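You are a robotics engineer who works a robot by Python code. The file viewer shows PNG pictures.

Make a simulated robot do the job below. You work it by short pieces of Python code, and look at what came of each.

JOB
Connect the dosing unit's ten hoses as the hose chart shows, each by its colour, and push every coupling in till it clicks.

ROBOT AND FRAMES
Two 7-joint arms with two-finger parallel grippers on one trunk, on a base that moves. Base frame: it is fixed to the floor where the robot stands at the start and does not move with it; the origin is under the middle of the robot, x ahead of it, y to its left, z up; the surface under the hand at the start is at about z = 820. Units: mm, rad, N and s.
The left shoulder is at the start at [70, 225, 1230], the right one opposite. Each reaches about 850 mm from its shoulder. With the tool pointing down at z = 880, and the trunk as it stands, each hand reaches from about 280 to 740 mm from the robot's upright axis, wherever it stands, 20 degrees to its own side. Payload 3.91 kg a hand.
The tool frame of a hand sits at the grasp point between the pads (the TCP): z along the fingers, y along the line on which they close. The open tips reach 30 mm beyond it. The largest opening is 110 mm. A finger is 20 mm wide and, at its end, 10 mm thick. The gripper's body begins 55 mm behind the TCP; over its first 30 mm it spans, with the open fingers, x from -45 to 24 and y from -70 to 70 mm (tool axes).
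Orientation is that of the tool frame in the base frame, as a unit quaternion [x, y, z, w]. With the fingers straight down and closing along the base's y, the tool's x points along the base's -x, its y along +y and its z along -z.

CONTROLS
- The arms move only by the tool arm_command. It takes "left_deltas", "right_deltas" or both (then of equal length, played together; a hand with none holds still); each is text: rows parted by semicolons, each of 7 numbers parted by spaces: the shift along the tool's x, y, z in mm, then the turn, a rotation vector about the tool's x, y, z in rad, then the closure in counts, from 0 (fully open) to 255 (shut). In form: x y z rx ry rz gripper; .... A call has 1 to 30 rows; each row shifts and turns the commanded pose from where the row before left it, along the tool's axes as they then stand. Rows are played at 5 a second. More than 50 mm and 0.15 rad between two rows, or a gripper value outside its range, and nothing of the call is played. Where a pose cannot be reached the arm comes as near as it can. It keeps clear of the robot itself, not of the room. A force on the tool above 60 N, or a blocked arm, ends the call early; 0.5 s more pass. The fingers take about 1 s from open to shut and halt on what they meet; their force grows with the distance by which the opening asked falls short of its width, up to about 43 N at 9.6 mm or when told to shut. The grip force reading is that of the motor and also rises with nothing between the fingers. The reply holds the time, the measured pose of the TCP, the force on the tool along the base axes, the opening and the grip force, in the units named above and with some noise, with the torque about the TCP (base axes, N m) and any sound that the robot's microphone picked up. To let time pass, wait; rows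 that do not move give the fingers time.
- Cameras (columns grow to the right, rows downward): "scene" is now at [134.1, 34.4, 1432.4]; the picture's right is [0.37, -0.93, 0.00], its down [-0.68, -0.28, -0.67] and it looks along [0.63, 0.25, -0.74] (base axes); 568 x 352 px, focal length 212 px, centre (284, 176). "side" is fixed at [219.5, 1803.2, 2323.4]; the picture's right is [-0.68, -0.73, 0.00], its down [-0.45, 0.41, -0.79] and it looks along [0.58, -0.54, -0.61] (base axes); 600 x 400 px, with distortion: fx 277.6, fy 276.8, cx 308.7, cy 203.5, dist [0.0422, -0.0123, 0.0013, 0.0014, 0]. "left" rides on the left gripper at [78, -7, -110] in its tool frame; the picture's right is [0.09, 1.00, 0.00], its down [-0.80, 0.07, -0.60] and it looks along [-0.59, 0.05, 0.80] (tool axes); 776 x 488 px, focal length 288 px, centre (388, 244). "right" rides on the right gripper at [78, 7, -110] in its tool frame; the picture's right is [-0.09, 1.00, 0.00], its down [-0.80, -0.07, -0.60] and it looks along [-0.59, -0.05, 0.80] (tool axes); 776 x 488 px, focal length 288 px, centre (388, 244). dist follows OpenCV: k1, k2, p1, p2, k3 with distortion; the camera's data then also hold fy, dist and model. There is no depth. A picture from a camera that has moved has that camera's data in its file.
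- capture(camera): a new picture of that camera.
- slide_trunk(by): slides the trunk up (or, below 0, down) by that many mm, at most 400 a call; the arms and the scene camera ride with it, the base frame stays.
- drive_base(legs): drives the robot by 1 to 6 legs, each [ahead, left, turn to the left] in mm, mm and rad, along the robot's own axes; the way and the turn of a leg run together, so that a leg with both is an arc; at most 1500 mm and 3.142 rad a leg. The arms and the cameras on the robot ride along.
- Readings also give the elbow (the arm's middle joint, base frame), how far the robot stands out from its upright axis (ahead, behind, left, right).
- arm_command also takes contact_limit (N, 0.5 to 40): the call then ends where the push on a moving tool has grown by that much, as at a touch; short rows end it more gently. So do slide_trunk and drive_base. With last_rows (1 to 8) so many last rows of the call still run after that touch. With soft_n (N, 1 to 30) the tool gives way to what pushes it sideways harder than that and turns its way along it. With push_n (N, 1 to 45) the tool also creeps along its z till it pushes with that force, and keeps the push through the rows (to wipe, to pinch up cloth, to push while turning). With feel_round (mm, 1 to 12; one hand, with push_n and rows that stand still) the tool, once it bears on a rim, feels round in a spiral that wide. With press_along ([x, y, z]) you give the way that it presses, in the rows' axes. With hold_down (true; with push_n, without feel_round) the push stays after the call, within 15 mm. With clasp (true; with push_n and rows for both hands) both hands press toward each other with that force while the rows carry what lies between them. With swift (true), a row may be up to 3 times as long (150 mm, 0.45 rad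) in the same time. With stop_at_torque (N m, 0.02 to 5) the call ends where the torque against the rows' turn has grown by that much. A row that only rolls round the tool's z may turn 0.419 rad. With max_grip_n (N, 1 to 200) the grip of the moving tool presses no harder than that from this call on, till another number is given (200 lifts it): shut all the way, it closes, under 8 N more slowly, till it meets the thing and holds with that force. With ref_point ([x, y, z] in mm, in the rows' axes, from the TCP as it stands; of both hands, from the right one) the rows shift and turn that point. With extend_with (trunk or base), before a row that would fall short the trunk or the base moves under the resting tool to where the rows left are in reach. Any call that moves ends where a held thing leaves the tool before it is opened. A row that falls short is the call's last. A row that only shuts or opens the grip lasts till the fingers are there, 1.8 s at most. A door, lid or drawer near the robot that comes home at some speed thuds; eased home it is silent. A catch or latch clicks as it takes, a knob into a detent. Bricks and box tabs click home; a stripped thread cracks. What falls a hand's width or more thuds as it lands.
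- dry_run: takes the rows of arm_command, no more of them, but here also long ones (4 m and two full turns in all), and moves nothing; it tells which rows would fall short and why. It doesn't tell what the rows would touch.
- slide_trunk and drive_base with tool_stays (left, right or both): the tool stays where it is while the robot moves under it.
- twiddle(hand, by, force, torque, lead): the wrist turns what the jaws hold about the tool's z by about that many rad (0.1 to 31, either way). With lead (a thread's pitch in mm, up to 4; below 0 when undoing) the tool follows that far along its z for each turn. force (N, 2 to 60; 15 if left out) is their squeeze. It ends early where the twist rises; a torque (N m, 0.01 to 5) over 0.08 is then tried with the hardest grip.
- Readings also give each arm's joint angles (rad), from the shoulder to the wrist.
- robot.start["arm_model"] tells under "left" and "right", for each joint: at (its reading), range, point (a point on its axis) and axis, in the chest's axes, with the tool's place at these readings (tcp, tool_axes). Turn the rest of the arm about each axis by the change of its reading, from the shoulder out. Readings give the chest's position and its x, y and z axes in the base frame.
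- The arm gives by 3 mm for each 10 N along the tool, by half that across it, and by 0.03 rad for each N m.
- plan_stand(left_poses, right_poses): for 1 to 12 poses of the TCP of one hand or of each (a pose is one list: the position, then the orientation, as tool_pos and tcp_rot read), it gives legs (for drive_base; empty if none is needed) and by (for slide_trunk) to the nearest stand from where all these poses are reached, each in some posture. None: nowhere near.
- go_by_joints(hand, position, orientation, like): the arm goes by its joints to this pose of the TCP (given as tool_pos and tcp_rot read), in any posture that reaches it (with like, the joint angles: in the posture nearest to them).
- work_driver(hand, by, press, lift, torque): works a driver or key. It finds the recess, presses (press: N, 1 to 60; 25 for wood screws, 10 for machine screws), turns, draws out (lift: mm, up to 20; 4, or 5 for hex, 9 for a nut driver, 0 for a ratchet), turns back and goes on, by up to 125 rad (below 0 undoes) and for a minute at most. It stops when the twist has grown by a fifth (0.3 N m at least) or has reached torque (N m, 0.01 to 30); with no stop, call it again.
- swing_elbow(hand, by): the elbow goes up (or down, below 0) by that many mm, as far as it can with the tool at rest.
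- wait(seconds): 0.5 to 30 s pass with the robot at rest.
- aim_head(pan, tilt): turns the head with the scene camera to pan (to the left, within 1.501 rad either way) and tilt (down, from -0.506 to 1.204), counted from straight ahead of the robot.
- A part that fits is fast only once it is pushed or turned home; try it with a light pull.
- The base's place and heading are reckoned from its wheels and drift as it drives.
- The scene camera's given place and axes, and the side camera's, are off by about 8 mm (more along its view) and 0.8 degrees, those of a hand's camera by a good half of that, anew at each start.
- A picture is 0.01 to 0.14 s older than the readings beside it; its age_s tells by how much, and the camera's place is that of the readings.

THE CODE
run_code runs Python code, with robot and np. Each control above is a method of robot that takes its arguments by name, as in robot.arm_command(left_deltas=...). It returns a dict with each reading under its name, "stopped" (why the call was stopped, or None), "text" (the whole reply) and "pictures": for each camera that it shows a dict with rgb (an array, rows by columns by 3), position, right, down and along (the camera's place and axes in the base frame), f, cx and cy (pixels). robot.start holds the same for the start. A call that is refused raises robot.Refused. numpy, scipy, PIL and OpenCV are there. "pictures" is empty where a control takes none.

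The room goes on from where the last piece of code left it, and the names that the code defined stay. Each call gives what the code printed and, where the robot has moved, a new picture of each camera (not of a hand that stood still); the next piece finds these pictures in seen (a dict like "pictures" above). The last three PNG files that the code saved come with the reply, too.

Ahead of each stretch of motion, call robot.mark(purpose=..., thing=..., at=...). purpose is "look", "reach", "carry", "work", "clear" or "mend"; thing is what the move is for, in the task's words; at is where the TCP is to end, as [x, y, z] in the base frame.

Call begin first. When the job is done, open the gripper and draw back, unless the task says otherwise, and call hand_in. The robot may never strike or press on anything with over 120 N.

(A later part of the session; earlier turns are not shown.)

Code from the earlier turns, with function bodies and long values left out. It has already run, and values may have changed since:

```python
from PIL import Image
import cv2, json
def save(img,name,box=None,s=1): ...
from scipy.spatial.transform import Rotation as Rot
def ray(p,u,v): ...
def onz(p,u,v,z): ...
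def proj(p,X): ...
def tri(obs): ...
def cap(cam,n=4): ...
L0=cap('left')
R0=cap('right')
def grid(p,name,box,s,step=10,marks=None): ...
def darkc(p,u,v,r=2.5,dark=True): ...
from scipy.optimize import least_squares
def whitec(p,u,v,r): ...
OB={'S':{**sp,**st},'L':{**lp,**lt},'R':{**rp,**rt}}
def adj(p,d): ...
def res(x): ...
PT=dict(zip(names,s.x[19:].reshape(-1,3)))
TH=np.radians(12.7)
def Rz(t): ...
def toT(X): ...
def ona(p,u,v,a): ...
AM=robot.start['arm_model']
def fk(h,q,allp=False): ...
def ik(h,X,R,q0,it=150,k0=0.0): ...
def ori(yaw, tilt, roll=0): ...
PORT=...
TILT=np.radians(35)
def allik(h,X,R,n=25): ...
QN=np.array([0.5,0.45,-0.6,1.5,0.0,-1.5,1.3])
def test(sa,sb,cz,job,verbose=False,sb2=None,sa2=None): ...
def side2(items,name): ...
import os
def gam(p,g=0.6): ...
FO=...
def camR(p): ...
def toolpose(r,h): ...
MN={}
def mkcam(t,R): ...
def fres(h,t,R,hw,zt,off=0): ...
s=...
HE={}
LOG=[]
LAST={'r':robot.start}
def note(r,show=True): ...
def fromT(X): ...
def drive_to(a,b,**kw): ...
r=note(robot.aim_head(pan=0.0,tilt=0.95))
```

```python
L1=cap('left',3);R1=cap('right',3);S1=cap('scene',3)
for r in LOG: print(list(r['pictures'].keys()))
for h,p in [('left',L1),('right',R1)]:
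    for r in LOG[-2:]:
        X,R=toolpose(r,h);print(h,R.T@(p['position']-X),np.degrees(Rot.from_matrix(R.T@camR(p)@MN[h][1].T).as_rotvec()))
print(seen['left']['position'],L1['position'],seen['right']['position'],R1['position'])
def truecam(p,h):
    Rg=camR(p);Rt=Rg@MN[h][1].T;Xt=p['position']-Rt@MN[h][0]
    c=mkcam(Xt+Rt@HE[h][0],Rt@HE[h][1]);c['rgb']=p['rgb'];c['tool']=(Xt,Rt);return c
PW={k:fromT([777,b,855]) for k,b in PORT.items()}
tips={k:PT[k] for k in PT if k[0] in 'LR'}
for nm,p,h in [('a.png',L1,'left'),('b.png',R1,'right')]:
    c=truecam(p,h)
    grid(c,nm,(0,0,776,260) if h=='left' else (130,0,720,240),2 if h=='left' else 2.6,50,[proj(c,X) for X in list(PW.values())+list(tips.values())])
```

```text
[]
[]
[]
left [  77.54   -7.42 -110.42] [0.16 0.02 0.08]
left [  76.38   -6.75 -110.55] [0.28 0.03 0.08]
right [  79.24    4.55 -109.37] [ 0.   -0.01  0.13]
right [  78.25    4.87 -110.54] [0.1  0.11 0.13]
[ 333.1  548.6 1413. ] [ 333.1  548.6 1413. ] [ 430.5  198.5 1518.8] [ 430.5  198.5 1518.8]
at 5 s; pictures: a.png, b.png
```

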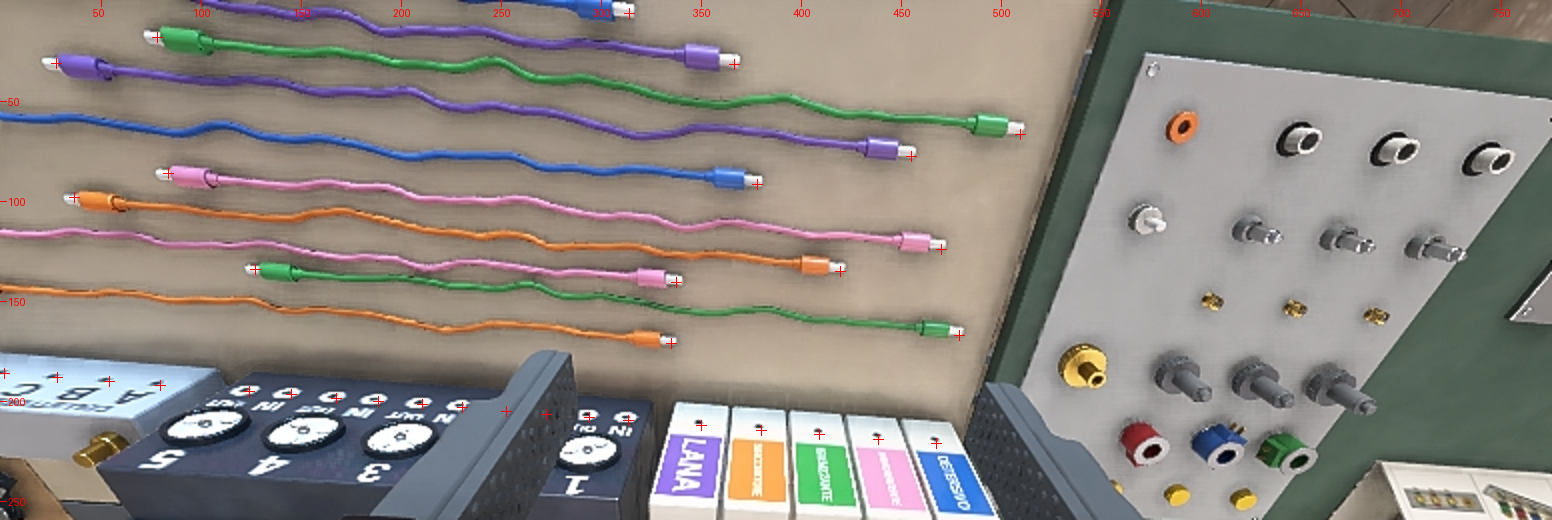

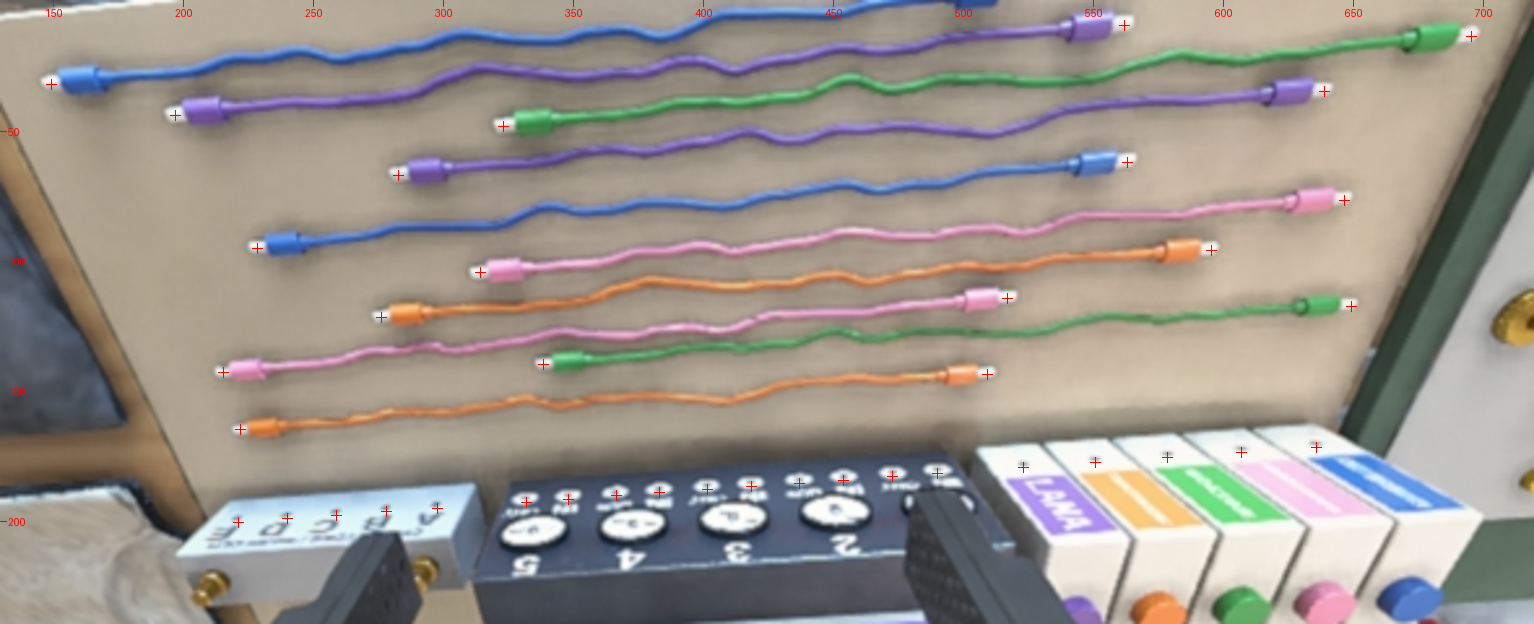

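```python
MN['left']=(np.array([77.2,-6.8,-110.5]),Rot.from_rotvec(np.radians([0.15,0.02,0.05])).as_matrix()@MN['left'][1])
MN['right']=(np.array([78.4,5.6,-109.9]),Rot.from_rotvec(np.radians([0.03,0.03,0.08])).as_matrix()@MN['right'][1])
MN0={h:(MN[h][0].copy(),MN[h][1].copy()) for h in MN}
VIEWS=[] # dict(h,stand,pos,R,obs)
ST={0:np.zeros(3),1:np.zeros(3)};CUR={'s':1}
PP=np.array([542,66.6,0,855, 88.7,42.3,855, -257.6,50.7,0,855.])
def ports(P):
    o={}
    for i,k in enumerate(['Tblue','Tpink','Tgreen','Torange','Tpurple']): o[k]=np.array([777+P[2],P[0]+(2-i)*P[1],P[3]])
    for i in range(5):
        o['I%d'%(i+1)]=np.array([777,152.3+(2-i)*P[4],P[6]]);o['O%d'%(i+1)]=np.array([777,152.3+(2-i)*P[4]-P[5],P[6]])
    for i,k in enumerate('ABCDE'): o[k]=np.array([777+P[9],P[7]+(2-i)*P[8],P[10]])
    return o
PORTS=ports(PP);TIPS={k:toT(tips[k]) for k in tips};ZT={'z':823.3}
def standT(st):
    R=Rz(-TH+st[2]);c=np.array([600,150,0.])
    return R, c-Rz(st[2])@c+np.array([st[0],st[1],0])
def toW(X,R=None):
    Rs,ts=standT(ST[CUR['s']]);return Rs@np.asarray(X,float)+ts if R is None else (Rs@np.asarray(X,float)+ts,Rs@R)
def fromW(X):
    Rs,ts=standT(ST[CUR['s']]);return Rs.T@(np.asarray(X,float)-ts)
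def wcam(p,h):
    Rt=camR(p)@MN[h][1].T;Xt=p['position']-Rt@MN[h][0];Xt,Rt=toW(Xt,Rt)
    c=mkcam(Xt+Rt@HE[h][0],Rt@HE[h][1]);c['rgb']=p['rgb'];c['tool']=(Xt,Rt);return c
def addview(p,h,obs,stand=None,sig=0.35):
    VIEWS.append(dict(h=h,s=CUR['s'] if stand is None else stand,pos=np.array(p['position']),R=camR(p),obs=obs,sig=sig,d=np.zeros(6)))
addview(L0,'left',OB['L'],0);addview(R0,'right',OB['R'],0)
c=wcam(L1,'left');o={}
for k in ['L1','L2','L3','L4','L5','L6','L7','L8','L9','R2','R3','R5','R6','R8']: o[k]=whitec(L1,*(proj(c,TIPS[k])-[1.5,1]),6)
for k in ['Tblue','Tpink','Tgreen','Torange','Tpurple','I1','O1','O3','I4','O4','I5','O5']: o[k]=darkc(L1,*(proj(c,PORTS[k])-[0.8,1.2]),2.0)
addview(L1,'left',o);print({k:(np.array(v)-proj(c,{**PORTS,**TIPS}[k])).round(1).tolist() for k,v in o.items()})
c=wcam(R1,'right');o={}
for k in TIPS:
    if k!='L0': o[k]=whitec(R1,*proj(c,TIPS[k]),5)
for k in ['Tblue','Tpink','Tgreen','Torange','Tpurple','A','B','C','D','E']: o[k]=darkc(R1,*proj(c,PORTS[k]),2.0)
addview(R1,'right',o);print({k:(np.array(v)-proj(c,{**PORTS,**TIPS}[k])).round(1).tolist() for k,v in o.items()})
rv=lambda v:cv2.Rodrigues(np.asarray(v,float))[0]
FPAR=np.array([9.5,30.])
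def BA(verbose=True):
    global PP,PORTS,FPAR
    tk=sorted(TIPS);sk=sorted(ST);H=['left','right']
    x0=np.r_[PP,ZT['z'],FPAR,np.concatenate([np.r_[HE[h][0],Rot.from_matrix(HE[h][1]@MN0[h][1].T).as_rotvec(),MN[h][0]-MN0[h][0],Rot.from_matrix(MN[h][1]@MN0[h][1].T).as_rotvec()] for h in H]),np.concatenate([ST[s] for s in sk]),np.concatenate([TIPS[k][:2] for k in tk]),np.concatenate([v['d'] for v in VIEWS])]
    i1=14+24;i2=i1+3*len(sk);i3=i2+2*len(tk)
    def unpack(x):
        he={};mn={}
        for i,h in enumerate(H):
            d=x[14+12*i:26+12*i];he[h]=(d[:3],rv(d[3:6])@MN0[h][1]);mn[h]=(MN0[h][0]+d[6:9],rv(d[9:12])@MN0[h][1])
        st=dict(zip(sk,x[i1:i2].reshape(-1,3)));tp={k:np.r_[x[i2+2*j:i2+2*j+2],x[11]] for j,k in enumerate(tk)}
        return he,mn,st,tp
    def f(x,info=False):
        he,mn,st,tp=unpack(x);pts={**ports(x[:11]),**tp};r=[];inf=[]
        for i,h in enumerate(H):
            d=x[14+12*i:26+12*i]
            r+=[fres(h,*he[h],x[12],x[13])/0.4,(d[:3]-MN0[h][0])/4,d[3:6]/0.007,d[6:9]/0.8,d[9:12]/0.0015]
        r.append([(x[12]-10)/0.5,(x[13]-30)/0.4,x[2]/1,x[9]/1,(x[3]-x[6])/0.5,(x[10]-x[6])/0.5])
        for s in sk: r.append(st[s]/[30,30,0.05])
        for j,v in enumerate(VIEWS):
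            h=v['h'];d=x[i3+6*j:i3+6*j+6];Rs,ts=standT(st[v['s']])
            Rt=v['R']@mn[h][1].T;Xt=Rs@(v['pos']-Rt@mn[h][0])+ts+d[:3];Rt=rv(d[3:])@Rs@Rt
            C=Xt+Rt@he[h][0];Rc=Rt@he[h][1]
            Y=(np.array([pts[k] for k in v['obs']])-C)@Rc
            e=Y[:,:2]/Y[:,2:]*288.3+[388,244]-np.array(list(v['obs'].values()))
            sg=np.array([v['sig']*(1.5 if k in tp else 1) for k in v['obs']])[:,None]
            r+=[(e/sg).ravel(),d[:3]/0.8,d[3:]/0.002];inf.append(np.sqrt((e**2).mean()))
        return inf if info else np.concatenate(r)
    s=least_squares(f,x0,loss='soft_l1',f_scale=2,x_scale='jac',max_nfev=15)
    x=s.x;he,mn,st,tp=unpack(x);HE.update(he);MN.update(mn);ST.update(st);TIPS.update(tp);PP=x[:11].copy();PORTS=ports(PP);ZT['z']=x[11];FPAR=x[12:14].copy()
    for j,v in enumerate(VIEWS): v['d']=x[i3+6*j:i3+6*j+6].copy()
    if verbose:
        print('cost',round(s.cost,1),'PP',PP,'ztip',x[11],FPAR)
        for i,h in enumerate(H):
            d=x[14+12*i:26+12*i];print(h,d[:3],np.degrees(d[3:6]),d[6:9],np.degrees(d[9:]))
        print({k:(v*[1,1,57.3]).round(2).tolist() for k,v in ST.items()})
        for v,e in list(zip(VIEWS,f(x,True)))[-6:]: print(v['h'],round(e,2),v['d'][:3],np.degrees(v['d'][3:]))
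import time;t0=time.time();BA();print(time.time()-t0,TIPS['L9'],TIPS['R9'])
```

```text
{'L1': [-0.8, -2.6], 'L2': [-0.9, -2.8], 'L3': [-0.6, -2.5], 'L4': [0.0, -2.1], 'L5': [-0.5, -2.3], 'L6': [-0.0, -1.4], 'L7': [0.7, -0.6], 'L8': [-0.1, -1.6], 'L9': [-0.0, -0.7], 'R2': [-0.1, -0.1], 'R3': [-0.4, 0.3], 'R5': [-0.5, 0.7], 'R6': [-0.0, 1.0], 'R8': [0.5, 0.3], 'Tblue': [0.9, -1.4], 'Tpink': [0.6, -1.3], 'Tgreen': [0.4, -1.4], 'Torange': [0.2, -1.3], 'Tpurple': [0.1, -1.2], 'I1': [-0.2, -1.0], 'O1': [-0.4, -1.0], 'O3': [-0.6, -0.7], 'I4': [-0.7, -0.6], 'O4': [-0.7, -0.5], 'I5': [-1.0, -0.7], 'O5': [-0.8, -1.1]}
{'L1': [-0.7, -1.1], 'L2': [-0.6, -1.0], 'L3': [-0.8, -1.1], 'L4': [-0.1, -1.1], 'L5': [-0.7, -1.2], 'L6': [-0.4, -0.9], 'L7': [-0.5, -1.1], 'L8': [-0.7, -1.0], 'L9': [-0.2, -0.9], 'R0': [0.3, -0.6], 'R1': [0.5, -0.2], 'R2': [0.3, -0.8], 'R3': [0.5, -0.9], 'R4': [0.3, -0.4], 'R5': [0.1, -0.0], 'R6': [0.3, -0.3], 'R7': [0.4, -0.0], 'R8': [0.4, -0.6], 'R9': [0.2, 0.3], 'Tblue': [0.4, -1.5], 'Tpink': [0.4, -1.5], 'Tgreen': [0.4, -1.5], 'Torange': [0.4, -1.4], 'Tpurple': [0.5, -1.3], 'A': [-0.1, -1.3], 'B': [0.0, -1.4], 'C': [-0.1, -1.2], 'D': [-0.0, -1.3], 'E': [0.1, -1.4]}
cost 26.3 PP [ 539.38   66.02   -0.43  861.58   87.95   41.81  861.54 -253.08   49.94   -0.21  861.6 ] ztip 827.855552151447 [ 9.48 30.04]
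left [  74.43   -8.6  -111.33] [-0.78 -0.04  0.24] [ 0.12  0.37 -0.29] [-0.04 -0.01 -0.02]
right [  83.34   10.61 -113.12] [ 0.09 -0.21 -0.26] [-0.12 -0.37  0.29] [0.   0.   0.03]
{0: [3.31, 0.04, 0.09], 1: [4.84, -1.4, -0.09]}
left 0.15 [-0.06 -0.41 -0.65] [-0.1   0.06 -0.02]
right 0.16 [ 0.06  0.41 -0.31] [0.01 0.02 0.02]
left 0.21 [0.09 0.05 0.33] [ 0.05 -0.03 -0.01]
right 0.16 [-0.09 -0.05  0.63] [-0.01 -0.03  0.02]
2.649358034133911 [698.94 372.   827.86] [ 699.85 -332.64  827.86]
at 5 s; pictures: none, as the robot has not moved
```

```python
def chest(r=None):
    r=r or LAST['r'];return np.array(r['chest position']),np.array(r['chest axes']).T
def w2o(X,R):
    Rs,ts=standT(ST[CUR['s']]);return Rs.T@(np.asarray(X,float)-ts),Rs.T@R
def ikW(h,X,R,q0=QN):
    Xo,Ro=w2o(X,R);c,Rc=chest();return ik(h,Rc.T@(Xo-c),Rc.T@Ro,q0,k0=0.3)
def fkW(h,q):
    c,Rc=chest();X,R,ax,pt=fk(h,q,True);Xw,Rw=toW(c+Rc@X,Rc@R);return Xw,Rw,[toW(c+Rc@p) for p in pt]
SG={'left':1,'right':-1}
PRE={'left':(np.array([640,305,975.]),ori(np.pi/2,TILT)),'right':(np.array([640,-266,975.]),ori(-np.pi/2,TILT))}
QG={}
for h in PRE:
    q,e,m,el=ikW(h,*PRE[h]);QG[h]=q;print(h,q,e,m)
    q0=np.array(LAST['r'][h+'_joint angles'])
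    for t in np.linspace(0,1,9):
        X,R,pt=fkW(h,q0+(q-q0)*t);print('  ',X.round(),R[:,2],'elbow',pt[3].round(),'wrist',pt[5].round())
```

```text
left [ 0.47  0.42 -0.84  1.69  0.24 -2.01  1.94] 59.31132658755844 0.0
   [ 525.  467. 1303.] [ 0.  0. -1.] elbow [ 227.  519. 1568.] wrist [ 525.  467. 1493.]
   [ 599.  507. 1267.] [ 0.31 -0.04 -0.95] elbow [ 227.  571. 1511.] wrist [ 540.  515. 1448.]
   [ 669.  534. 1233.] [ 0.58 -0.04 -0.81] elbow [ 235.  607. 1443.] wrist [ 559.  542. 1387.]
   [ 726.  552. 1198.] [ 0.77  0.04 -0.64] elbow [ 249.  625. 1370.] wrist [ 581.  545. 1320.]
   [ 762.  557. 1155.] [ 0.83  0.2  -0.52] elbow [ 270.  622. 1296.] wrist [ 604.  519. 1253.]
   [ 774.  540. 1100.] [ 0.78  0.38 -0.49] elbow [ 296.  600. 1227.] wrist [ 626.  467. 1194.]
   [ 761.  491. 1042.] [ 0.62  0.53 -0.58] elbow [ 324.  559. 1168.] wrist [ 642.  391. 1151.]
   [723. 407. 993.] [ 0.39  0.58 -0.72] elbow [ 352.  503. 1123.] wrist [ 648.  298. 1130.]
   [661. 297. 972.] [ 0.11  0.53 -0.84] elbow [ 376.  436. 1094.] wrist [ 640.  195. 1132.]
right [ 0.2   0.64 -0.43  1.77  0.25 -1.93  1.65] 0.12887683632905939 0.0788351493748245
   [ 543.   91. 1409.] [-0. -0. -1.] elbow [ 351. -142. 1618.] wrist [ 543.   91. 1599.]
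   [ 595.  152. 1347.] [ 0.09  0.17 -0.98] elbow [ 431. -159. 1570.] wrist [ 578.  119. 1533.]
   [ 631.  230. 1320.] [ 0.17  0.51 -0.85] elbow [ 490. -178. 1499.] wrist [ 599.  133. 1481.]
   [ 677.  277. 1333.] [ 0.31  0.77 -0.56] elbow [ 524. -197. 1414.] wrist [ 619.  130. 1439.]
   [ 753.  253. 1347.] [ 0.58  0.77 -0.27] elbow [ 528. -216. 1325.] wrist [ 643.  106. 1397.]
   [ 833.  150. 1309.] [ 0.86  0.47 -0.19] elbow [ 504. -236. 1240.] wrist [ 669.   61. 1345.]
   [ 858.   -3. 1205.] [ 0.92 -0.01 -0.39] elbow [ 455. -256. 1170.] wrist [ 684.   -1. 1279.]
   [ 789. -157. 1073.] [ 0.6  -0.42 -0.68] elbow [ 387. -276. 1122.] wrist [ 676.  -76. 1203.]
   [ 640. -266.  975.] [ 0.   -0.57 -0.82] elbow [ 310. -296. 1100.] wrist [ 640. -157. 1131.]
at 5 s; pictures: none, as the robot has not moved
```

```python
def jpath(h,q):
    q0=np.array(LAST['r'][h+'_joint angles']);Xs=[];am=0
    for t in np.linspace(0,1,13):
        X,R,pt=fkW(h,q0+(q-q0)*t);Xs.append(X);am=max(am,(X+30*R[:,2])[0],pt[5][0]+40)
    Xs=np.array(Xs);d=Xs[-1]-Xs[0];d/=np.linalg.norm(d);e=Xs-Xs[0];dev=np.linalg.norm(e-np.outer(e@d,d),axis=1).max()
    return am,dev,np.linalg.norm(np.diff(Xs,axis=0),axis=1).sum()
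for h in ['left','right']:
    out=[]
    for a in [440,500,560]:
      for z in [950,1000]:
        for yaw in [45,70]:
          for tl in [10,25]:
            b={'left':320,'right':-230}[h]
            q,e,m,el=ikW(h,[a,b,z],ori(SG[h]*np.radians(yaw),np.radians(tl)))
            if e<3: out.append((a,z,yaw,tl,round(m,2),*np.round(jpath(h,q)),q))
    for o in out: print(h,[float(x) for x in o[:-1]],o[-1])
```

```text
left [440.0, 950.0, 45.0, 10.0, 0.09, 698.0, 194.0, 581.0] [-0.46  0.69 -0.54  2.42  0.79 -1.69  0.81]
left [440.0, 950.0, 45.0, 25.0, 0.07, 649.0, 166.0, 546.0] [ 0.04  1.1  -1.16  2.45  0.48 -1.63  1.62]
left [440.0, 950.0, 70.0, 10.0, 0.12, 703.0, 197.0, 584.0] [-0.41  0.68 -0.55  2.4   0.68 -1.79  1.34]
left [440.0, 950.0, 70.0, 25.0, 0.14, 677.0, 189.0, 575.0] [-0.01  0.94 -1.02  2.37  0.45 -1.87  1.92]
left [440.0, 1000.0, 70.0, 10.0, 0.0, 698.0, 194.0, 549.0] [-0.38  0.69 -0.48  2.51  0.58 -1.94  1.4 ]
left [440.0, 1000.0, 70.0, 25.0, 0.0, 675.0, 185.0, 536.0] [-0.07  0.91 -0.85  2.5   0.35 -2.    1.9 ]
left [500.0, 950.0, 45.0, 10.0, 0.23, 726.0, 190.0, 567.0] [-0.36  0.43 -0.35  2.29  0.45 -1.76  0.84]
left [500.0, 950.0, 45.0, 25.0, 0.2, 699.0, 170.0, 538.0] [-0.08  0.88 -0.85  2.32  0.5  -1.67  1.33]
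left [500.0, 950.0, 70.0, 10.0, 0.16, 727.0, 193.0, 572.0] [-0.31  0.42 -0.35  2.26  0.34 -1.85  1.36]
left [500.0, 950.0, 70.0, 25.0, 0.12, 711.0, 190.0, 566.0] [-0.04  0.74 -0.77  2.24  0.33 -1.89  1.77]
left [500.0, 1000.0, 45.0, 10.0, 0.09, 719.0, 183.0, 524.0] [-0.32  0.38 -0.27  2.4   0.29 -1.91  0.91]
left [500.0, 1000.0, 45.0, 25.0, 0.08, 696.0, 165.0, 498.0] [-0.12  0.86 -0.7   2.44  0.41 -1.8   1.32]
left [500.0, 1000.0, 70.0, 10.0, 0.01, 724.0, 188.0, 532.0] [-0.27  0.37 -0.28  2.36  0.22 -2.    1.4 ]
left [560.0, 950.0, 45.0, 10.0, 0.21, 758.0, 195.0, 576.0] [-0.18  0.27 -0.26  2.12  0.25 -1.8   0.86]
left [560.0, 950.0, 45.0, 25.0, 0.33, 731.0, 170.0, 536.0] [-0.08  0.65 -0.61  2.17  0.29 -1.68  1.25]
left [560.0, 950.0, 70.0, 10.0, 0.13, 761.0, 203.0, 590.0] [-0.13  0.3  -0.3   2.08  0.22 -1.88  1.34]
left [560.0, 950.0, 70.0, 25.0, 0.12, 745.0, 197.0, 577.0] [ 0.05  0.59 -0.66  2.07  0.24 -1.89  1.67]
left [560.0, 1000.0, 45.0, 10.0, 0.06, 756.0, 191.0, 538.0] [-0.13  0.26 -0.23  2.22  0.19 -1.95  0.88]
left [560.0, 1000.0, 45.0, 25.0, 0.19, 727.0, 162.0, 492.0] [-0.09  0.59 -0.48  2.28  0.15 -1.82  1.26]
right [440.0, 950.0, 45.0, 10.0, 0.12, 773.0, 290.0, 1508.0] [-0.65  0.18  0.07  2.39  0.8  -1.64  0.05]
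right [440.0, 950.0, 45.0, 25.0, 0.08, 741.0, 288.0, 1391.0] [-0.8   0.38 -0.14  2.44  1.01 -1.28  0.17]
right [440.0, 950.0, 70.0, 10.0, 0.14, 767.0, 279.0, 1415.0] [-0.65  0.28  0.05  2.38  0.67 -1.71  0.7 ]
right [440.0, 950.0, 70.0, 25.0, 0.12, 745.0, 247.0, 1075.0] [-0.6   0.97 -0.42  2.39  0.94 -1.63  1.21]
right [440.0, 1000.0, 45.0, 10.0, 0.0, 752.0, 281.0, 1438.0] [-0.65  0.23  0.14  2.51  0.66 -1.8   0.2 ]
right [440.0, 1000.0, 70.0, 10.0, 0.01, 749.0, 277.0, 1392.0] [-0.63  0.24  0.16  2.5   0.44 -1.85  0.82]
right [500.0, 950.0, 45.0, 10.0, 0.26, 801.0, 271.0, 1444.0] [-0.44  0.19  0.08  2.26  0.59 -1.72  0.23]
right [500.0, 950.0, 45.0, 25.0, 0.19, 764.0, 264.0, 1259.0] [-0.62  0.47 -0.09  2.33  0.61 -1.43  0.56]
right [500.0, 950.0, 70.0, 10.0, 0.23, 798.0, 265.0, 1379.0] [-0.43  0.24  0.08  2.24  0.41 -1.78  0.86]
right [500.0, 950.0, 70.0, 25.0, 0.25, 773.0, 251.0, 1110.0] [-0.43  0.75 -0.29  2.26  0.62 -1.7   1.23]
right [500.0, 1000.0, 45.0, 10.0, 0.13, 782.0, 263.0, 1398.0] [-0.41  0.2   0.15  2.36  0.42 -1.88  0.35]
right [500.0, 1000.0, 45.0, 25.0, 0.06, 748.0, 258.0, 1221.0] [-0.61  0.48  0.01  2.45  0.46 -1.58  0.66]
right [500.0, 1000.0, 70.0, 10.0, 0.07, 782.0, 258.0, 1353.0] [-0.38  0.22  0.15  2.34  0.27 -1.93  0.92]
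right [500.0, 1000.0, 70.0, 25.0, 0.13, 757.0, 241.0, 1109.0] [-0.47  0.64 -0.09  2.39  0.32 -1.82  1.32]
right [560.0, 950.0, 45.0, 10.0, 0.25, 832.0, 260.0, 1407.0] [-0.23  0.18  0.09  2.1   0.4  -1.76  0.36]
right [560.0, 950.0, 45.0, 25.0, 0.32, 778.0, 250.0, 1186.0] [-0.41  0.36  0.05  2.19 -0.04 -1.51  0.97]
right [560.0, 950.0, 70.0, 10.0, 0.19, 831.0, 262.0, 1350.0] [-0.21  0.21  0.08  2.07  0.26 -1.82  0.95]
right [560.0, 950.0, 70.0, 25.0, 0.28, 807.0, 258.0, 1123.0] [-0.25  0.56 -0.19  2.11  0.27 -1.73  1.33]
right [560.0, 1000.0, 45.0, 10.0, 0.1, 814.0, 246.0, 1366.0] [-0.18  0.18  0.14  2.19  0.28 -1.91  0.44]
right [560.0, 1000.0, 45.0, 25.0, 0.22, 783.0, 246.0, 1211.0] [-0.36  0.4   0.01  2.29  0.25 -1.66  0.73]
right [560.0, 1000.0, 70.0, 10.0, 0.04, 817.0, 243.0, 1322.0] [-0.15  0.22  0.12  2.16  0.19 -1.97  0.98]
right [560.0, 1000.0, 70.0, 25.0, 0.14, 798.0, 236.0, 1116.0] [-0.22  0.54 -0.12  2.21  0.21 -1.87  1.3 ]
at 5 s; pictures: none, as the robot has not moved
```

```python
from scipy.spatial.transform import Slerp
from scipy.ndimage import gaussian_filter1d
def curpose(h):
    p=robot.capture(camera=h)['pictures'][h]
    return wcam(p,h)['tool']
def cnt(w): return int(round(np.clip(255*(1-w/110),0,255)))
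def dense(start,wps,blend,vmax,wmax):
    # start=(X,R,w); wps list of (X,R,w[,speed factor]); returns dense samples over nominal row-time
    P=[start]+list(wps);T=[0]
    for a,b in zip(P[:-1],P[1:]):
        k=b[3] if len(b)>3 else 1
        T.append(T[-1]+max(np.linalg.norm(np.array(b[0])-a[0])/(vmax*k),Rot.from_matrix(a[1].T@b[1]).magnitude()/wmax,0.05))
    return P,np.array(T)
def samples(P,T,n,blend):
    # blend: smoothing width in rows
    Tn=T/T[-1]*(n-2*blend)+blend;t=np.arange(0,n*20+1)/20
    X=np.array([np.interp(t,Tn,[p[0][i] for p in P]) for i in range(3)]).T
    w=np.interp(t,Tn,[p[2] for p in P])
    Q=Slerp(Tn,Rot.from_matrix([p[1] for p in P]))(np.clip(t,Tn[0],Tn[-1])).as_quat()
    for i in range(1,len(Q)):
        if Q[i]@Q[i-1]<0:Q[i]=-Q[i]
    m=int(round(blend*20))
    if m>0:
        k=np.hanning(2*m+3)[1:-1];k/=k.sum()
        sm=lambda A:np.array([np.convolve(np.r_[[A[0,i]]*m,A[:,i],[A[-1,i]]*m],k,'valid') for i in range(A.shape[1])]).T
        X=sm(X);Q=sm(Q)
    return [(X[i],Rot.from_quat(Q[i]).as_matrix(),w[i]) for i in range(0,len(t),20)]
def rowsof(S):
    out=[]
    for a,b in zip(S[:-1],S[1:]):
        d=a[1].T@(b[0]-a[0]);r=Rot.from_matrix(a[1].T@b[1]).as_rotvec()
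        out.append('%.2f %.2f %.2f %.5f %.5f %.5f %d'%(*d,*r,cnt(b[2])))
    return out
WID={'left':110,'right':110}
def plan(paths,blend=1.0,vmax=42,wmax=0.13,starts=None):
    D={}
    for h,w in paths.items():
        X,R=starts[h] if starts and h in starts else curpose(h)
        D[h]=dense((X,R,WID[h]),w,blend,vmax,wmax)
    n=int(np.ceil(max(T[-1] for P,T in D.values())+2*blend))
    return {h:samples(P,T,n,blend) for h,(P,T) in D.items()}
def dry(S):
    return robot.dry_run(**{h+'_deltas':'; '.join(rowsof(s)[:30]) for h,s in S.items()})
S=plan({'right':[(np.array([600,-240,960.]),ori(-np.radians(75),np.radians(30)),40),(np.array([700,-294,860.]),ori(-np.pi/2,TILT),28)]})
print(len(S['right']));print(dry(S)['text'])
S=plan({'left':[(np.array([600,300,960.]),ori(np.radians(75),np.radians(30)),40),(np.array([700,333,860.]),ori(np.pi/2,TILT),28)]})
print(len(S['left']));print(dry(S)['text'])
# direct search for a joint target with a tight path
from scipy.optimize import minimize
def costq(q,h,Xg,Rg):
    rg=np.array(AM[h]['range']);am,dev,L=jpath(h,q);X,R,pt=fkW(h,q)
    m=np.minimum(q-rg[:,0],rg[:,1]-q)
    return (max(am-700,0)/10)**2+(max(dev-170,0)/10)**2+(np.linalg.norm(X-Xg)/40)**2+(Rot.from_matrix(R.T@Rg).magnitude()/0.25)**2+(np.maximum(0.25-m,0)**2).sum()*400+L/200+(max(960-X[2],0)/5)**2
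for h,Xg,q0 in [('right',[580,-240,970],[-0.2,0.9,-0.5,2.2,0.6,-1.6,1.4]),('left',[580,300,970],[0,0.8,-0.8,2.2,0.3,-1.7,1.5])]:
    o=minimize(costq,q0,args=(h,np.array(Xg),ori(SG[h]*np.radians(70),np.radians(30))),method='BFGS',options=dict(maxiter=40))
    X,R,pt=fkW(h,o.x);QG[h]=o.x;print(h,o.fun,o.x,jpath(h,o.x),X,R[:,2],R[:,0],pt[3])
```

```text
20
right hand would fall short: row 3, 4, 5, 6, 7, 8, 9, 10, 11, 12, 13, 14, 15, 16, 17, 18, 19 (row 3: joint 5, 7 at its end (1 is at the shoulder); short by 32.0 mm and 0.087 rad; another posture of the arm reaches the last pose; with extend_with the robot looks for a place from which the rows are in reach)
18
left hand would fall short: row 5, 6, 7, 8, 9, 10, 11, 12, 13, 14, 15, 16, 17 (row 5: joint 5, 7 at its end (1 is at the shoulder); short by 6.0 mm and 0.017 rad; another posture of the arm reaches the last pose; with extend_with the robot looks for a place from which the rows are in reach)
right 7.159924697055214 [ 0.91  1.49 -1.59  2.24 -0.5  -0.99  2.76] (np.float64(700.4210376332924), np.float64(170.80732558018016), np.float64(681.1649710931771)) [ 569.4  -248.96  963.97] [ 0.55 -0.28 -0.78] [-0.43  0.71 -0.56] [ 277.72 -421.56 1311.19]
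left 3.2190678607473235 [-0.05  0.48 -0.43  2.13 -0.39 -1.76  2.07] (np.float64(700.0728434581786), np.float64(149.9884234422042), np.float64(512.3326042281756)) [578.66 309.34 964.75] [ 0.32  0.35 -0.88] [-0.31 -0.84 -0.45] [ 242.01  457.64 1067.37]
at 5 s; pictures: scene, side
```

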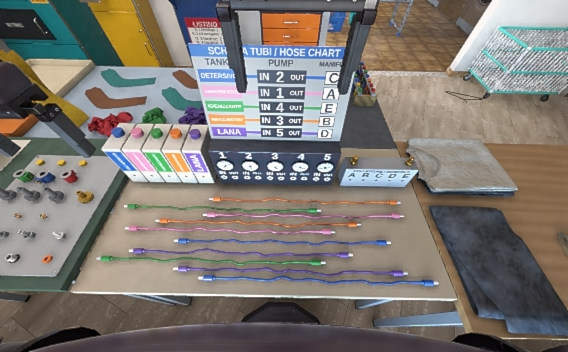

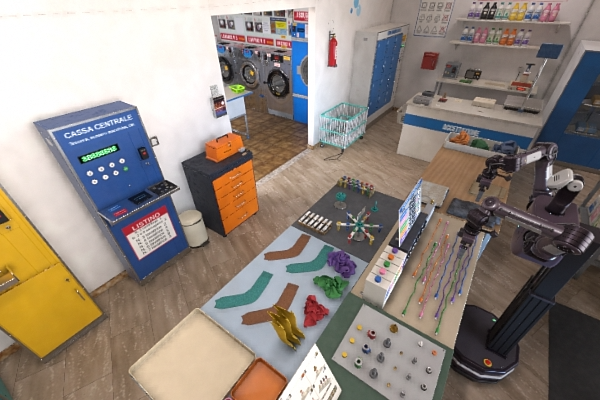

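```python
def jp2(h,q0,q):
    Xs=[];am=0;zm=1e4
    for t in np.linspace(0,1,9):
        X,R,pt=fkW(h,q0+(q-q0)*t);Xs.append(X);am=max(am,(X+30*R[:,2])[0],pt[5][0]+40);zm=min(zm,X[2])
    Xs=np.array(Xs);d=Xs[-1]-Xs[0];d/=np.linalg.norm(d);e=Xs-Xs[0];dev=np.linalg.norm(e-np.outer(e@d,d),axis=1).max()
    return am,dev,np.linalg.norm(np.diff(Xs,axis=0),axis=1).sum(),zm
h='right';PRE[h]=(np.array([630,-262,940.]),ori(-np.radians(80),np.radians(33)))
qf,e,m,el=ikW(h,*PRE[h]);print(qf,e,m);q0=np.array(LAST['r'][h+'_joint angles'])
def c2(q):
    rg=np.array(AM[h]['range']);a=jp2(h,q0,q);b=jp2(h,q,qf);m=np.minimum(q-rg[:,0],rg[:,1]-q)
    return (max(max(a[0],b[0])-700,0)/10)**2+(max(a[1]-120,0)/10)**2+(max(b[1]-120,0)/10)**2+(a[2]+b[2])/100+np.linalg.norm(q-q0)+np.linalg.norm(q-qf)+(np.maximum(0.2-m,0)**2).sum()*400
o=minimize(c2,[1.6,0.9,-1.7,2.1,-0.8,-0.2,2.6],method='BFGS',options=dict(maxiter=40));qv=o.x
print(qv,jp2(h,q0,qv),jp2(h,qv,qf))
for a,b in [(q0,qv),(qv,qf)]:
    for t in np.linspace(0,1,5):
        X,R,pt=fkW(h,a+(b-a)*t);print('  ',X.round(),R[:,2],'elbow',pt[3].round(),'wrist',pt[5].round())
```

```text
[ 0.08  0.64 -0.41  1.81  0.29 -1.76  1.51] 0.08736054460582224 0.24682747012334105
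[ 0.7   0.89 -1.06  2.31 -1.26 -1.51  1.96] (np.float64(679.7419879385827), np.float64(121.07968041897588), np.float64(474.22935893169364), np.float64(1071.8674626863906)) (np.float64(700.4680660208603), np.float64(55.192952950582786), np.float64(272.2571189298484), np.float64(939.9394586252315))
   [ 543.   91. 1409.] [-0. -0. -1.] elbow [ 351. -142. 1618.] wrist [ 543.   91. 1599.]
   [ 615.   85. 1271.] [ 0.14  0.04 -0.99] elbow [ 467. -197. 1524.] wrist [ 588.   77. 1459.]
   [ 649.   90. 1167.] [ 0.36  0.22 -0.91] elbow [ 511. -250. 1388.] wrist [ 580.   48. 1339.]
   [ 660.   42. 1101.] [ 0.64  0.19 -0.74] elbow [ 474. -300. 1262.] wrist [ 538.    6. 1242.]
   [ 626.  -71. 1072.] [ 0.83 -0.16 -0.53] elbow [ 383. -345. 1190.] wrist [ 468.  -40. 1173.]
   [ 626.  -71. 1072.] [ 0.83 -0.16 -0.53] elbow [ 383. -345. 1190.] wrist [ 468.  -40. 1173.]
   [ 661.  -84. 1062.] [ 0.77 -0.29 -0.57] elbow [ 366. -333. 1161.] wrist [ 514.  -29. 1170.]
   [ 682. -128. 1038.] [ 0.63 -0.44 -0.65] elbow [ 343. -321. 1134.] wrist [ 563.  -45. 1161.]
   [ 674. -193.  996.] [ 0.39 -0.54 -0.75] elbow [ 315. -309. 1111.] wrist [ 600.  -91. 1138.]
   [ 630. -262.  940.] [ 0.09 -0.54 -0.84] elbow [ 281. -296. 1094.] wrist [ 612. -160. 1099.]
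at 5 s; pictures: none, as the robot has not moved
```

```python
def gbj(h,q):
    X,R,pt=fkW(h,q);Xo,Ro=w2o(X,R)
    return robot.go_by_joints(hand=h,position=Xo.round(1).tolist(),orientation=Rot.from_matrix(Ro).as_quat().round(5).tolist(),like=[float(x) for x in q])
def note(r,show=True):
    LOG.append(r);LAST['r']=r
    if show:
        print('t',r.get('time_s'),'stopped:',r['stopped'])
        known=['time_s','tool_pos','tcp_rot','contact_force','moment','width','grip_force','joint angles','elbow','trunk travel','robot x','stands out','chest','head pan']
        for l in r['text'].split('\n'):
            if not any(k in l.split(':')[0] for k in known): print('  >',l)
        for h in ['left','right']:
            if h+'_tool_pos' in r and show in (True,h): print(' ',h,toW(r[h+'_tool_pos']).round(1),'F',toT(r[h+'_contact_force']).round(1),'w',r[h+'_width'],'g',r[h+'_grip_force'],'q',np.array(r[h+'_joint angles']))
    return r
robot.mark(purpose='reach',thing='orange hose couplings',at=fromW(PRE['right'][0]).tolist())
r=note(gbj('right',qv),'right')
if r['stopped'] is None: r=note(gbj('right',qf),'right')
if r['stopped'] is None:
    robot.mark(purpose='reach',thing='orange hose couplings',at=fromW([579,309,965]).tolist())
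    r=note(gbj('left',QG['left']))
print(r['chest position'])
```

```text
t 10.4 stopped: None
  right [ 625.7  -73.2 1071.8] F [ 0.1 -0.3  0.1] w 110.0 g 0.0 q [ 0.72  0.91 -1.09  2.32 -1.2  -1.5   1.93]
t 13.0 stopped: None
  right [ 629.2 -262.9  940.2] F [0.4 0.7 0. ] w 110.0 g 0.0 q [ 0.06  0.63 -0.38  1.82  0.24 -1.76  1.54]
t 17.9 stopped: None
  left [577.4 307.9 965.2] F [ 0.2 -0.1  1.3] w 110.0 g 0.1 q [-0.05  0.52 -0.47  2.14 -0.29 -1.76  2.03]
  right [ 629.7 -261.7  940.5] F [-1.  -0.6  0.5] w 110.0 g 0.1 q [ 0.07  0.64 -0.41  1.82  0.3  -1.76  1.51]
[142.3, 135.1, 1337.5]
at 18 s; pictures: scene, right, left, side
```

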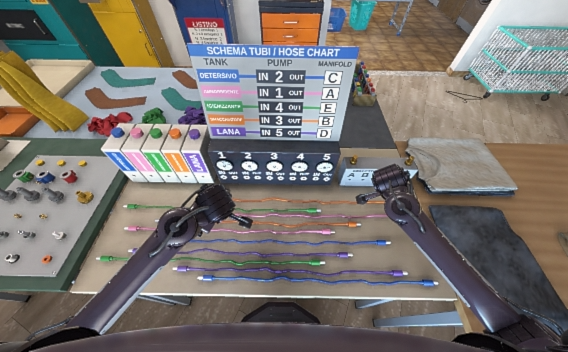

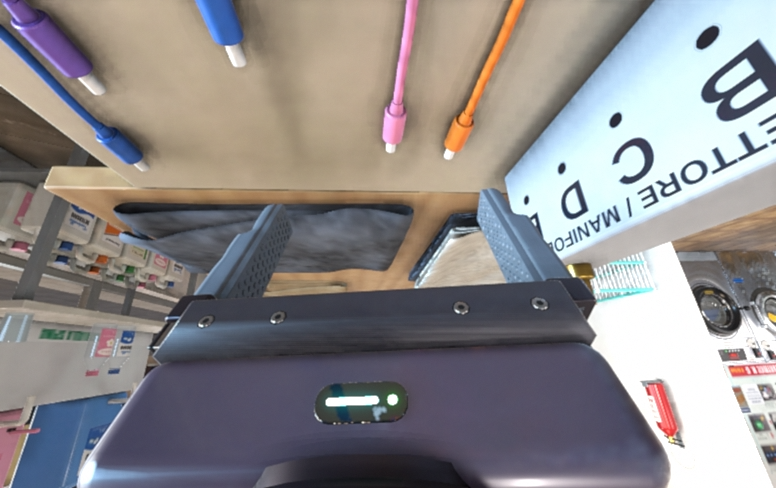

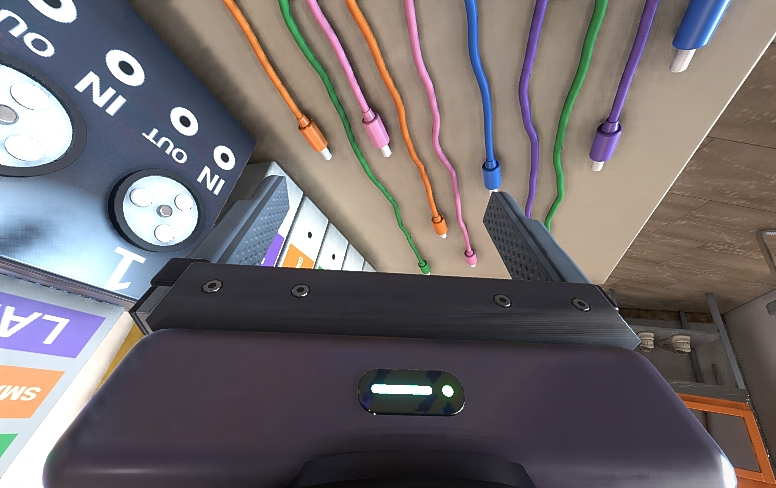

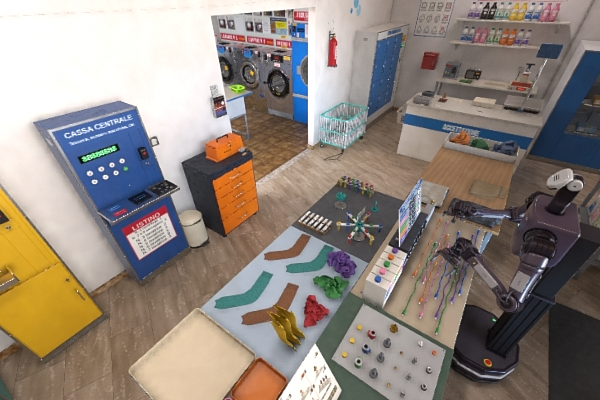

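```python
from scipy import ndimage as ndi
def projN(c,X):
    Y=(np.asarray(X,float)-c['position'])@np.array([c['right'],c['down'],c['along']]).T
    return Y[...,:2]/Y[...,2:]*c['f']+[c['cx'],c['cy']]
def findports(c,search=7,verbose=False):
    g=c['rgb'].astype(np.float32).max(2);out={}
    for k,X in PORTS.items():
        d=X-c['position']
        if d@c['along']<40 or d[0]/np.linalg.norm(d)<0.3: continue
        u,v=proj(c,X)
        if not(6<u<770 and 6<v<300): continue
        t=np.arange(-16,16.01,0.25);bb,zz=np.meshgrid(t,t)
        uv=projN(c,X+np.stack([0*bb,bb,zz],-1)).astype(np.float32)
        im=cv2.remap(g,uv[...,0],uv[...,1],cv2.INTER_LINEAR,borderValue=0)
        rr=np.hypot(bb,zz);K=(rr<3.8)*-1./(rr<3.8).sum()+((rr>5.8)&(rr<8.5))*1./((rr>5.8)&(rr<8.5)).sum()
        sc=cv2.filter2D(im,-1,K.astype(np.float32));sc[rr>search]=-1e3
        j=np.unravel_index(sc.argmax(),sc.shape);b0,z0=bb[j],zz[j]
        if sc[j]<50: continue
        r2=np.hypot(bb-b0,zz-z0);ring=im[(r2>6.3)&(r2<8.3)];hi=np.median(ring);lo=np.median(im[r2<2])
        if np.percentile(ring,3)<lo+0.6*(hi-lo) or np.percentile(im[r2<2.8],97)>lo+0.45*(hi-lo): continue
        w=np.clip(((hi+lo)/2-im)/(0.5*(hi-lo))+0.5,0,1)*(r2<7)
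        A=w.sum()/16;b1=(w*bb).sum()/w.sum();z1=(w*zz).sum()/w.sum();dia=2*np.sqrt(A/np.pi)
        sb=np.sqrt((w*(bb-b1)**2).sum()/w.sum());sz=np.sqrt((w*(zz-z1)**2).sum()/w.sum())
        if verbose: print('  port',k,round(b1,2),round(z1,2),'dia',round(dia,1),round(sb,2),round(sz,2))
        if 7.5<dia<11 and 0.8<sb/sz<1.25: out[k]=tuple(proj(c,X+[0,b1,z1]))
    return out
CD=dict(rb=8.,lb=28.,rt=4.5,lt=16.)
def circ(c0,ax,r,n=48):
    e1=np.cross(ax,[0.01,0.02,1.]);e1/=np.linalg.norm(e1);e2=np.cross(ax,e1);t=np.linspace(0,2*np.pi,n,endpoint=False)
    return c0+r*(np.outer(np.cos(t),e1)+np.outer(np.sin(t),e2))
def overlay(c,F,ax,box=None,s=8,half=45):
    from PIL import ImageDraw
    u,v=proj(c,F-8*ax)
    if box is None: box=(int(u-half),int(v-half),int(u+half),int(v+half))
    im=Image.fromarray(c['rgb']).crop(box);im=im.resize((im.width*s,im.height*s),Image.BICUBIC);d=ImageDraw.Draw(im)
    for o,r in [(0,CD['rb']),(-CD['lb'],CD['rb']),(CD['lt'],CD['rt'])]:
        for p in (projN(c,circ(F+o*ax,ax,r))+.5-box[:2])*s: d.ellipse([p[0]-1,p[1]-1,p[0]+1,p[1]+1],fill='cyan')
    return im
def row(ims,name='a.png'):
    W=sum(i.width for i in ims);H=max(i.height for i in ims);o=Image.new('RGB',(W,H));x=0
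    for i in ims:o.paste(i,(x,0));x+=i.width
    o.save(name)
L2=cap('left',3);R2=cap('right',3)
cl=wcam(L2,'left');cr=wcam(R2,'right')
ol=findports(cl,verbose=True);orr=findports(cr,verbose=True);print(ol.keys(),orr.keys())
addview(L2,'left',ol);addview(R2,'right',orr);BA()
cl=wcam(L2,'left');cr=wcam(R2,'right');ey=np.array([0,1.,0])
row([overlay(cl,TIPS['L9']-8*ey,ey),overlay(cr,TIPS['R9']+8*ey,-ey)],'a.png')
row([overlay(cl,TIPS['L1']-8*ey,ey),overlay(cr,TIPS['R7']+8*ey,-ey)],'b.png')
row([overlay(cl,TIPS['L0']-8*ey,ey,half=55,s=7),overlay(cr,TIPS['R1']+8*ey,-ey,half=55,s=7)],'c.png')
```

```text
port Tgreen 0.59 0.51 dia 8.3 2.11 2.15
  port Torange 1.47 0.36 dia 8.4 2.15 2.11
  port I1 3.05 0.32 dia 8.7 2.2 2.17
  port O1 3.18 0.36 dia 8.7 2.2 2.17
  port I2 3.68 0.4 dia 8.7 2.21 2.17
  port B -2.98 1.05 dia 8.5 2.18 2.1
  port C -2.88 0.86 dia 8.3 2.14 2.06
  port D -2.86 0.61 dia 8.2 2.1 2.06
  port E -2.92 0.41 dia 7.7 1.97 1.99
dict_keys(['Tgreen', 'Torange', 'I1', 'O1', 'I2']) dict_keys(['B', 'C', 'D', 'E'])
cost 34.9 PP [ 540.28   66.25   -0.35  861.07   88.25   42.12  861.13 -254.73   50.04   -0.16  861.29] ztip 827.03338085924 [ 9.5  29.75]
left [  74.48   -8.6  -111.68] [-0.79 -0.05  0.24] [-0.68 -0.02  0.43] [-0.02 -0.   -0.01]
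right [  83.52   10.54 -113.33] [ 0.08 -0.28 -0.29] [-1.27 -0.41  0.77] [0.01 0.01 0.03]
{0: [2.5, -0.94, 0.08], 1: [4.04, -2.11, -0.06]}
left 0.15 [ 0.01 -0.3  -1.04] [-0.09  0.05  0.01]
right 0.16 [-0.01  0.3  -0.28] [-0.01  0.02  0.  ]
left 0.21 [0.4  0.5  0.46] [ 0.07 -0.07 -0.01]
right 0.16 [-0.01 -0.11  1.05] [-0.01 -0.05 -0.03]
left 0.1 [-0.44 -2.13  0.27] [-0.02 -0.   -0.03]
right 0.05 [ 0.07  0.91 -0.49] [-0.01  0.02  0.07]
at 18 s; pictures: a.png, b.png, c.png
```

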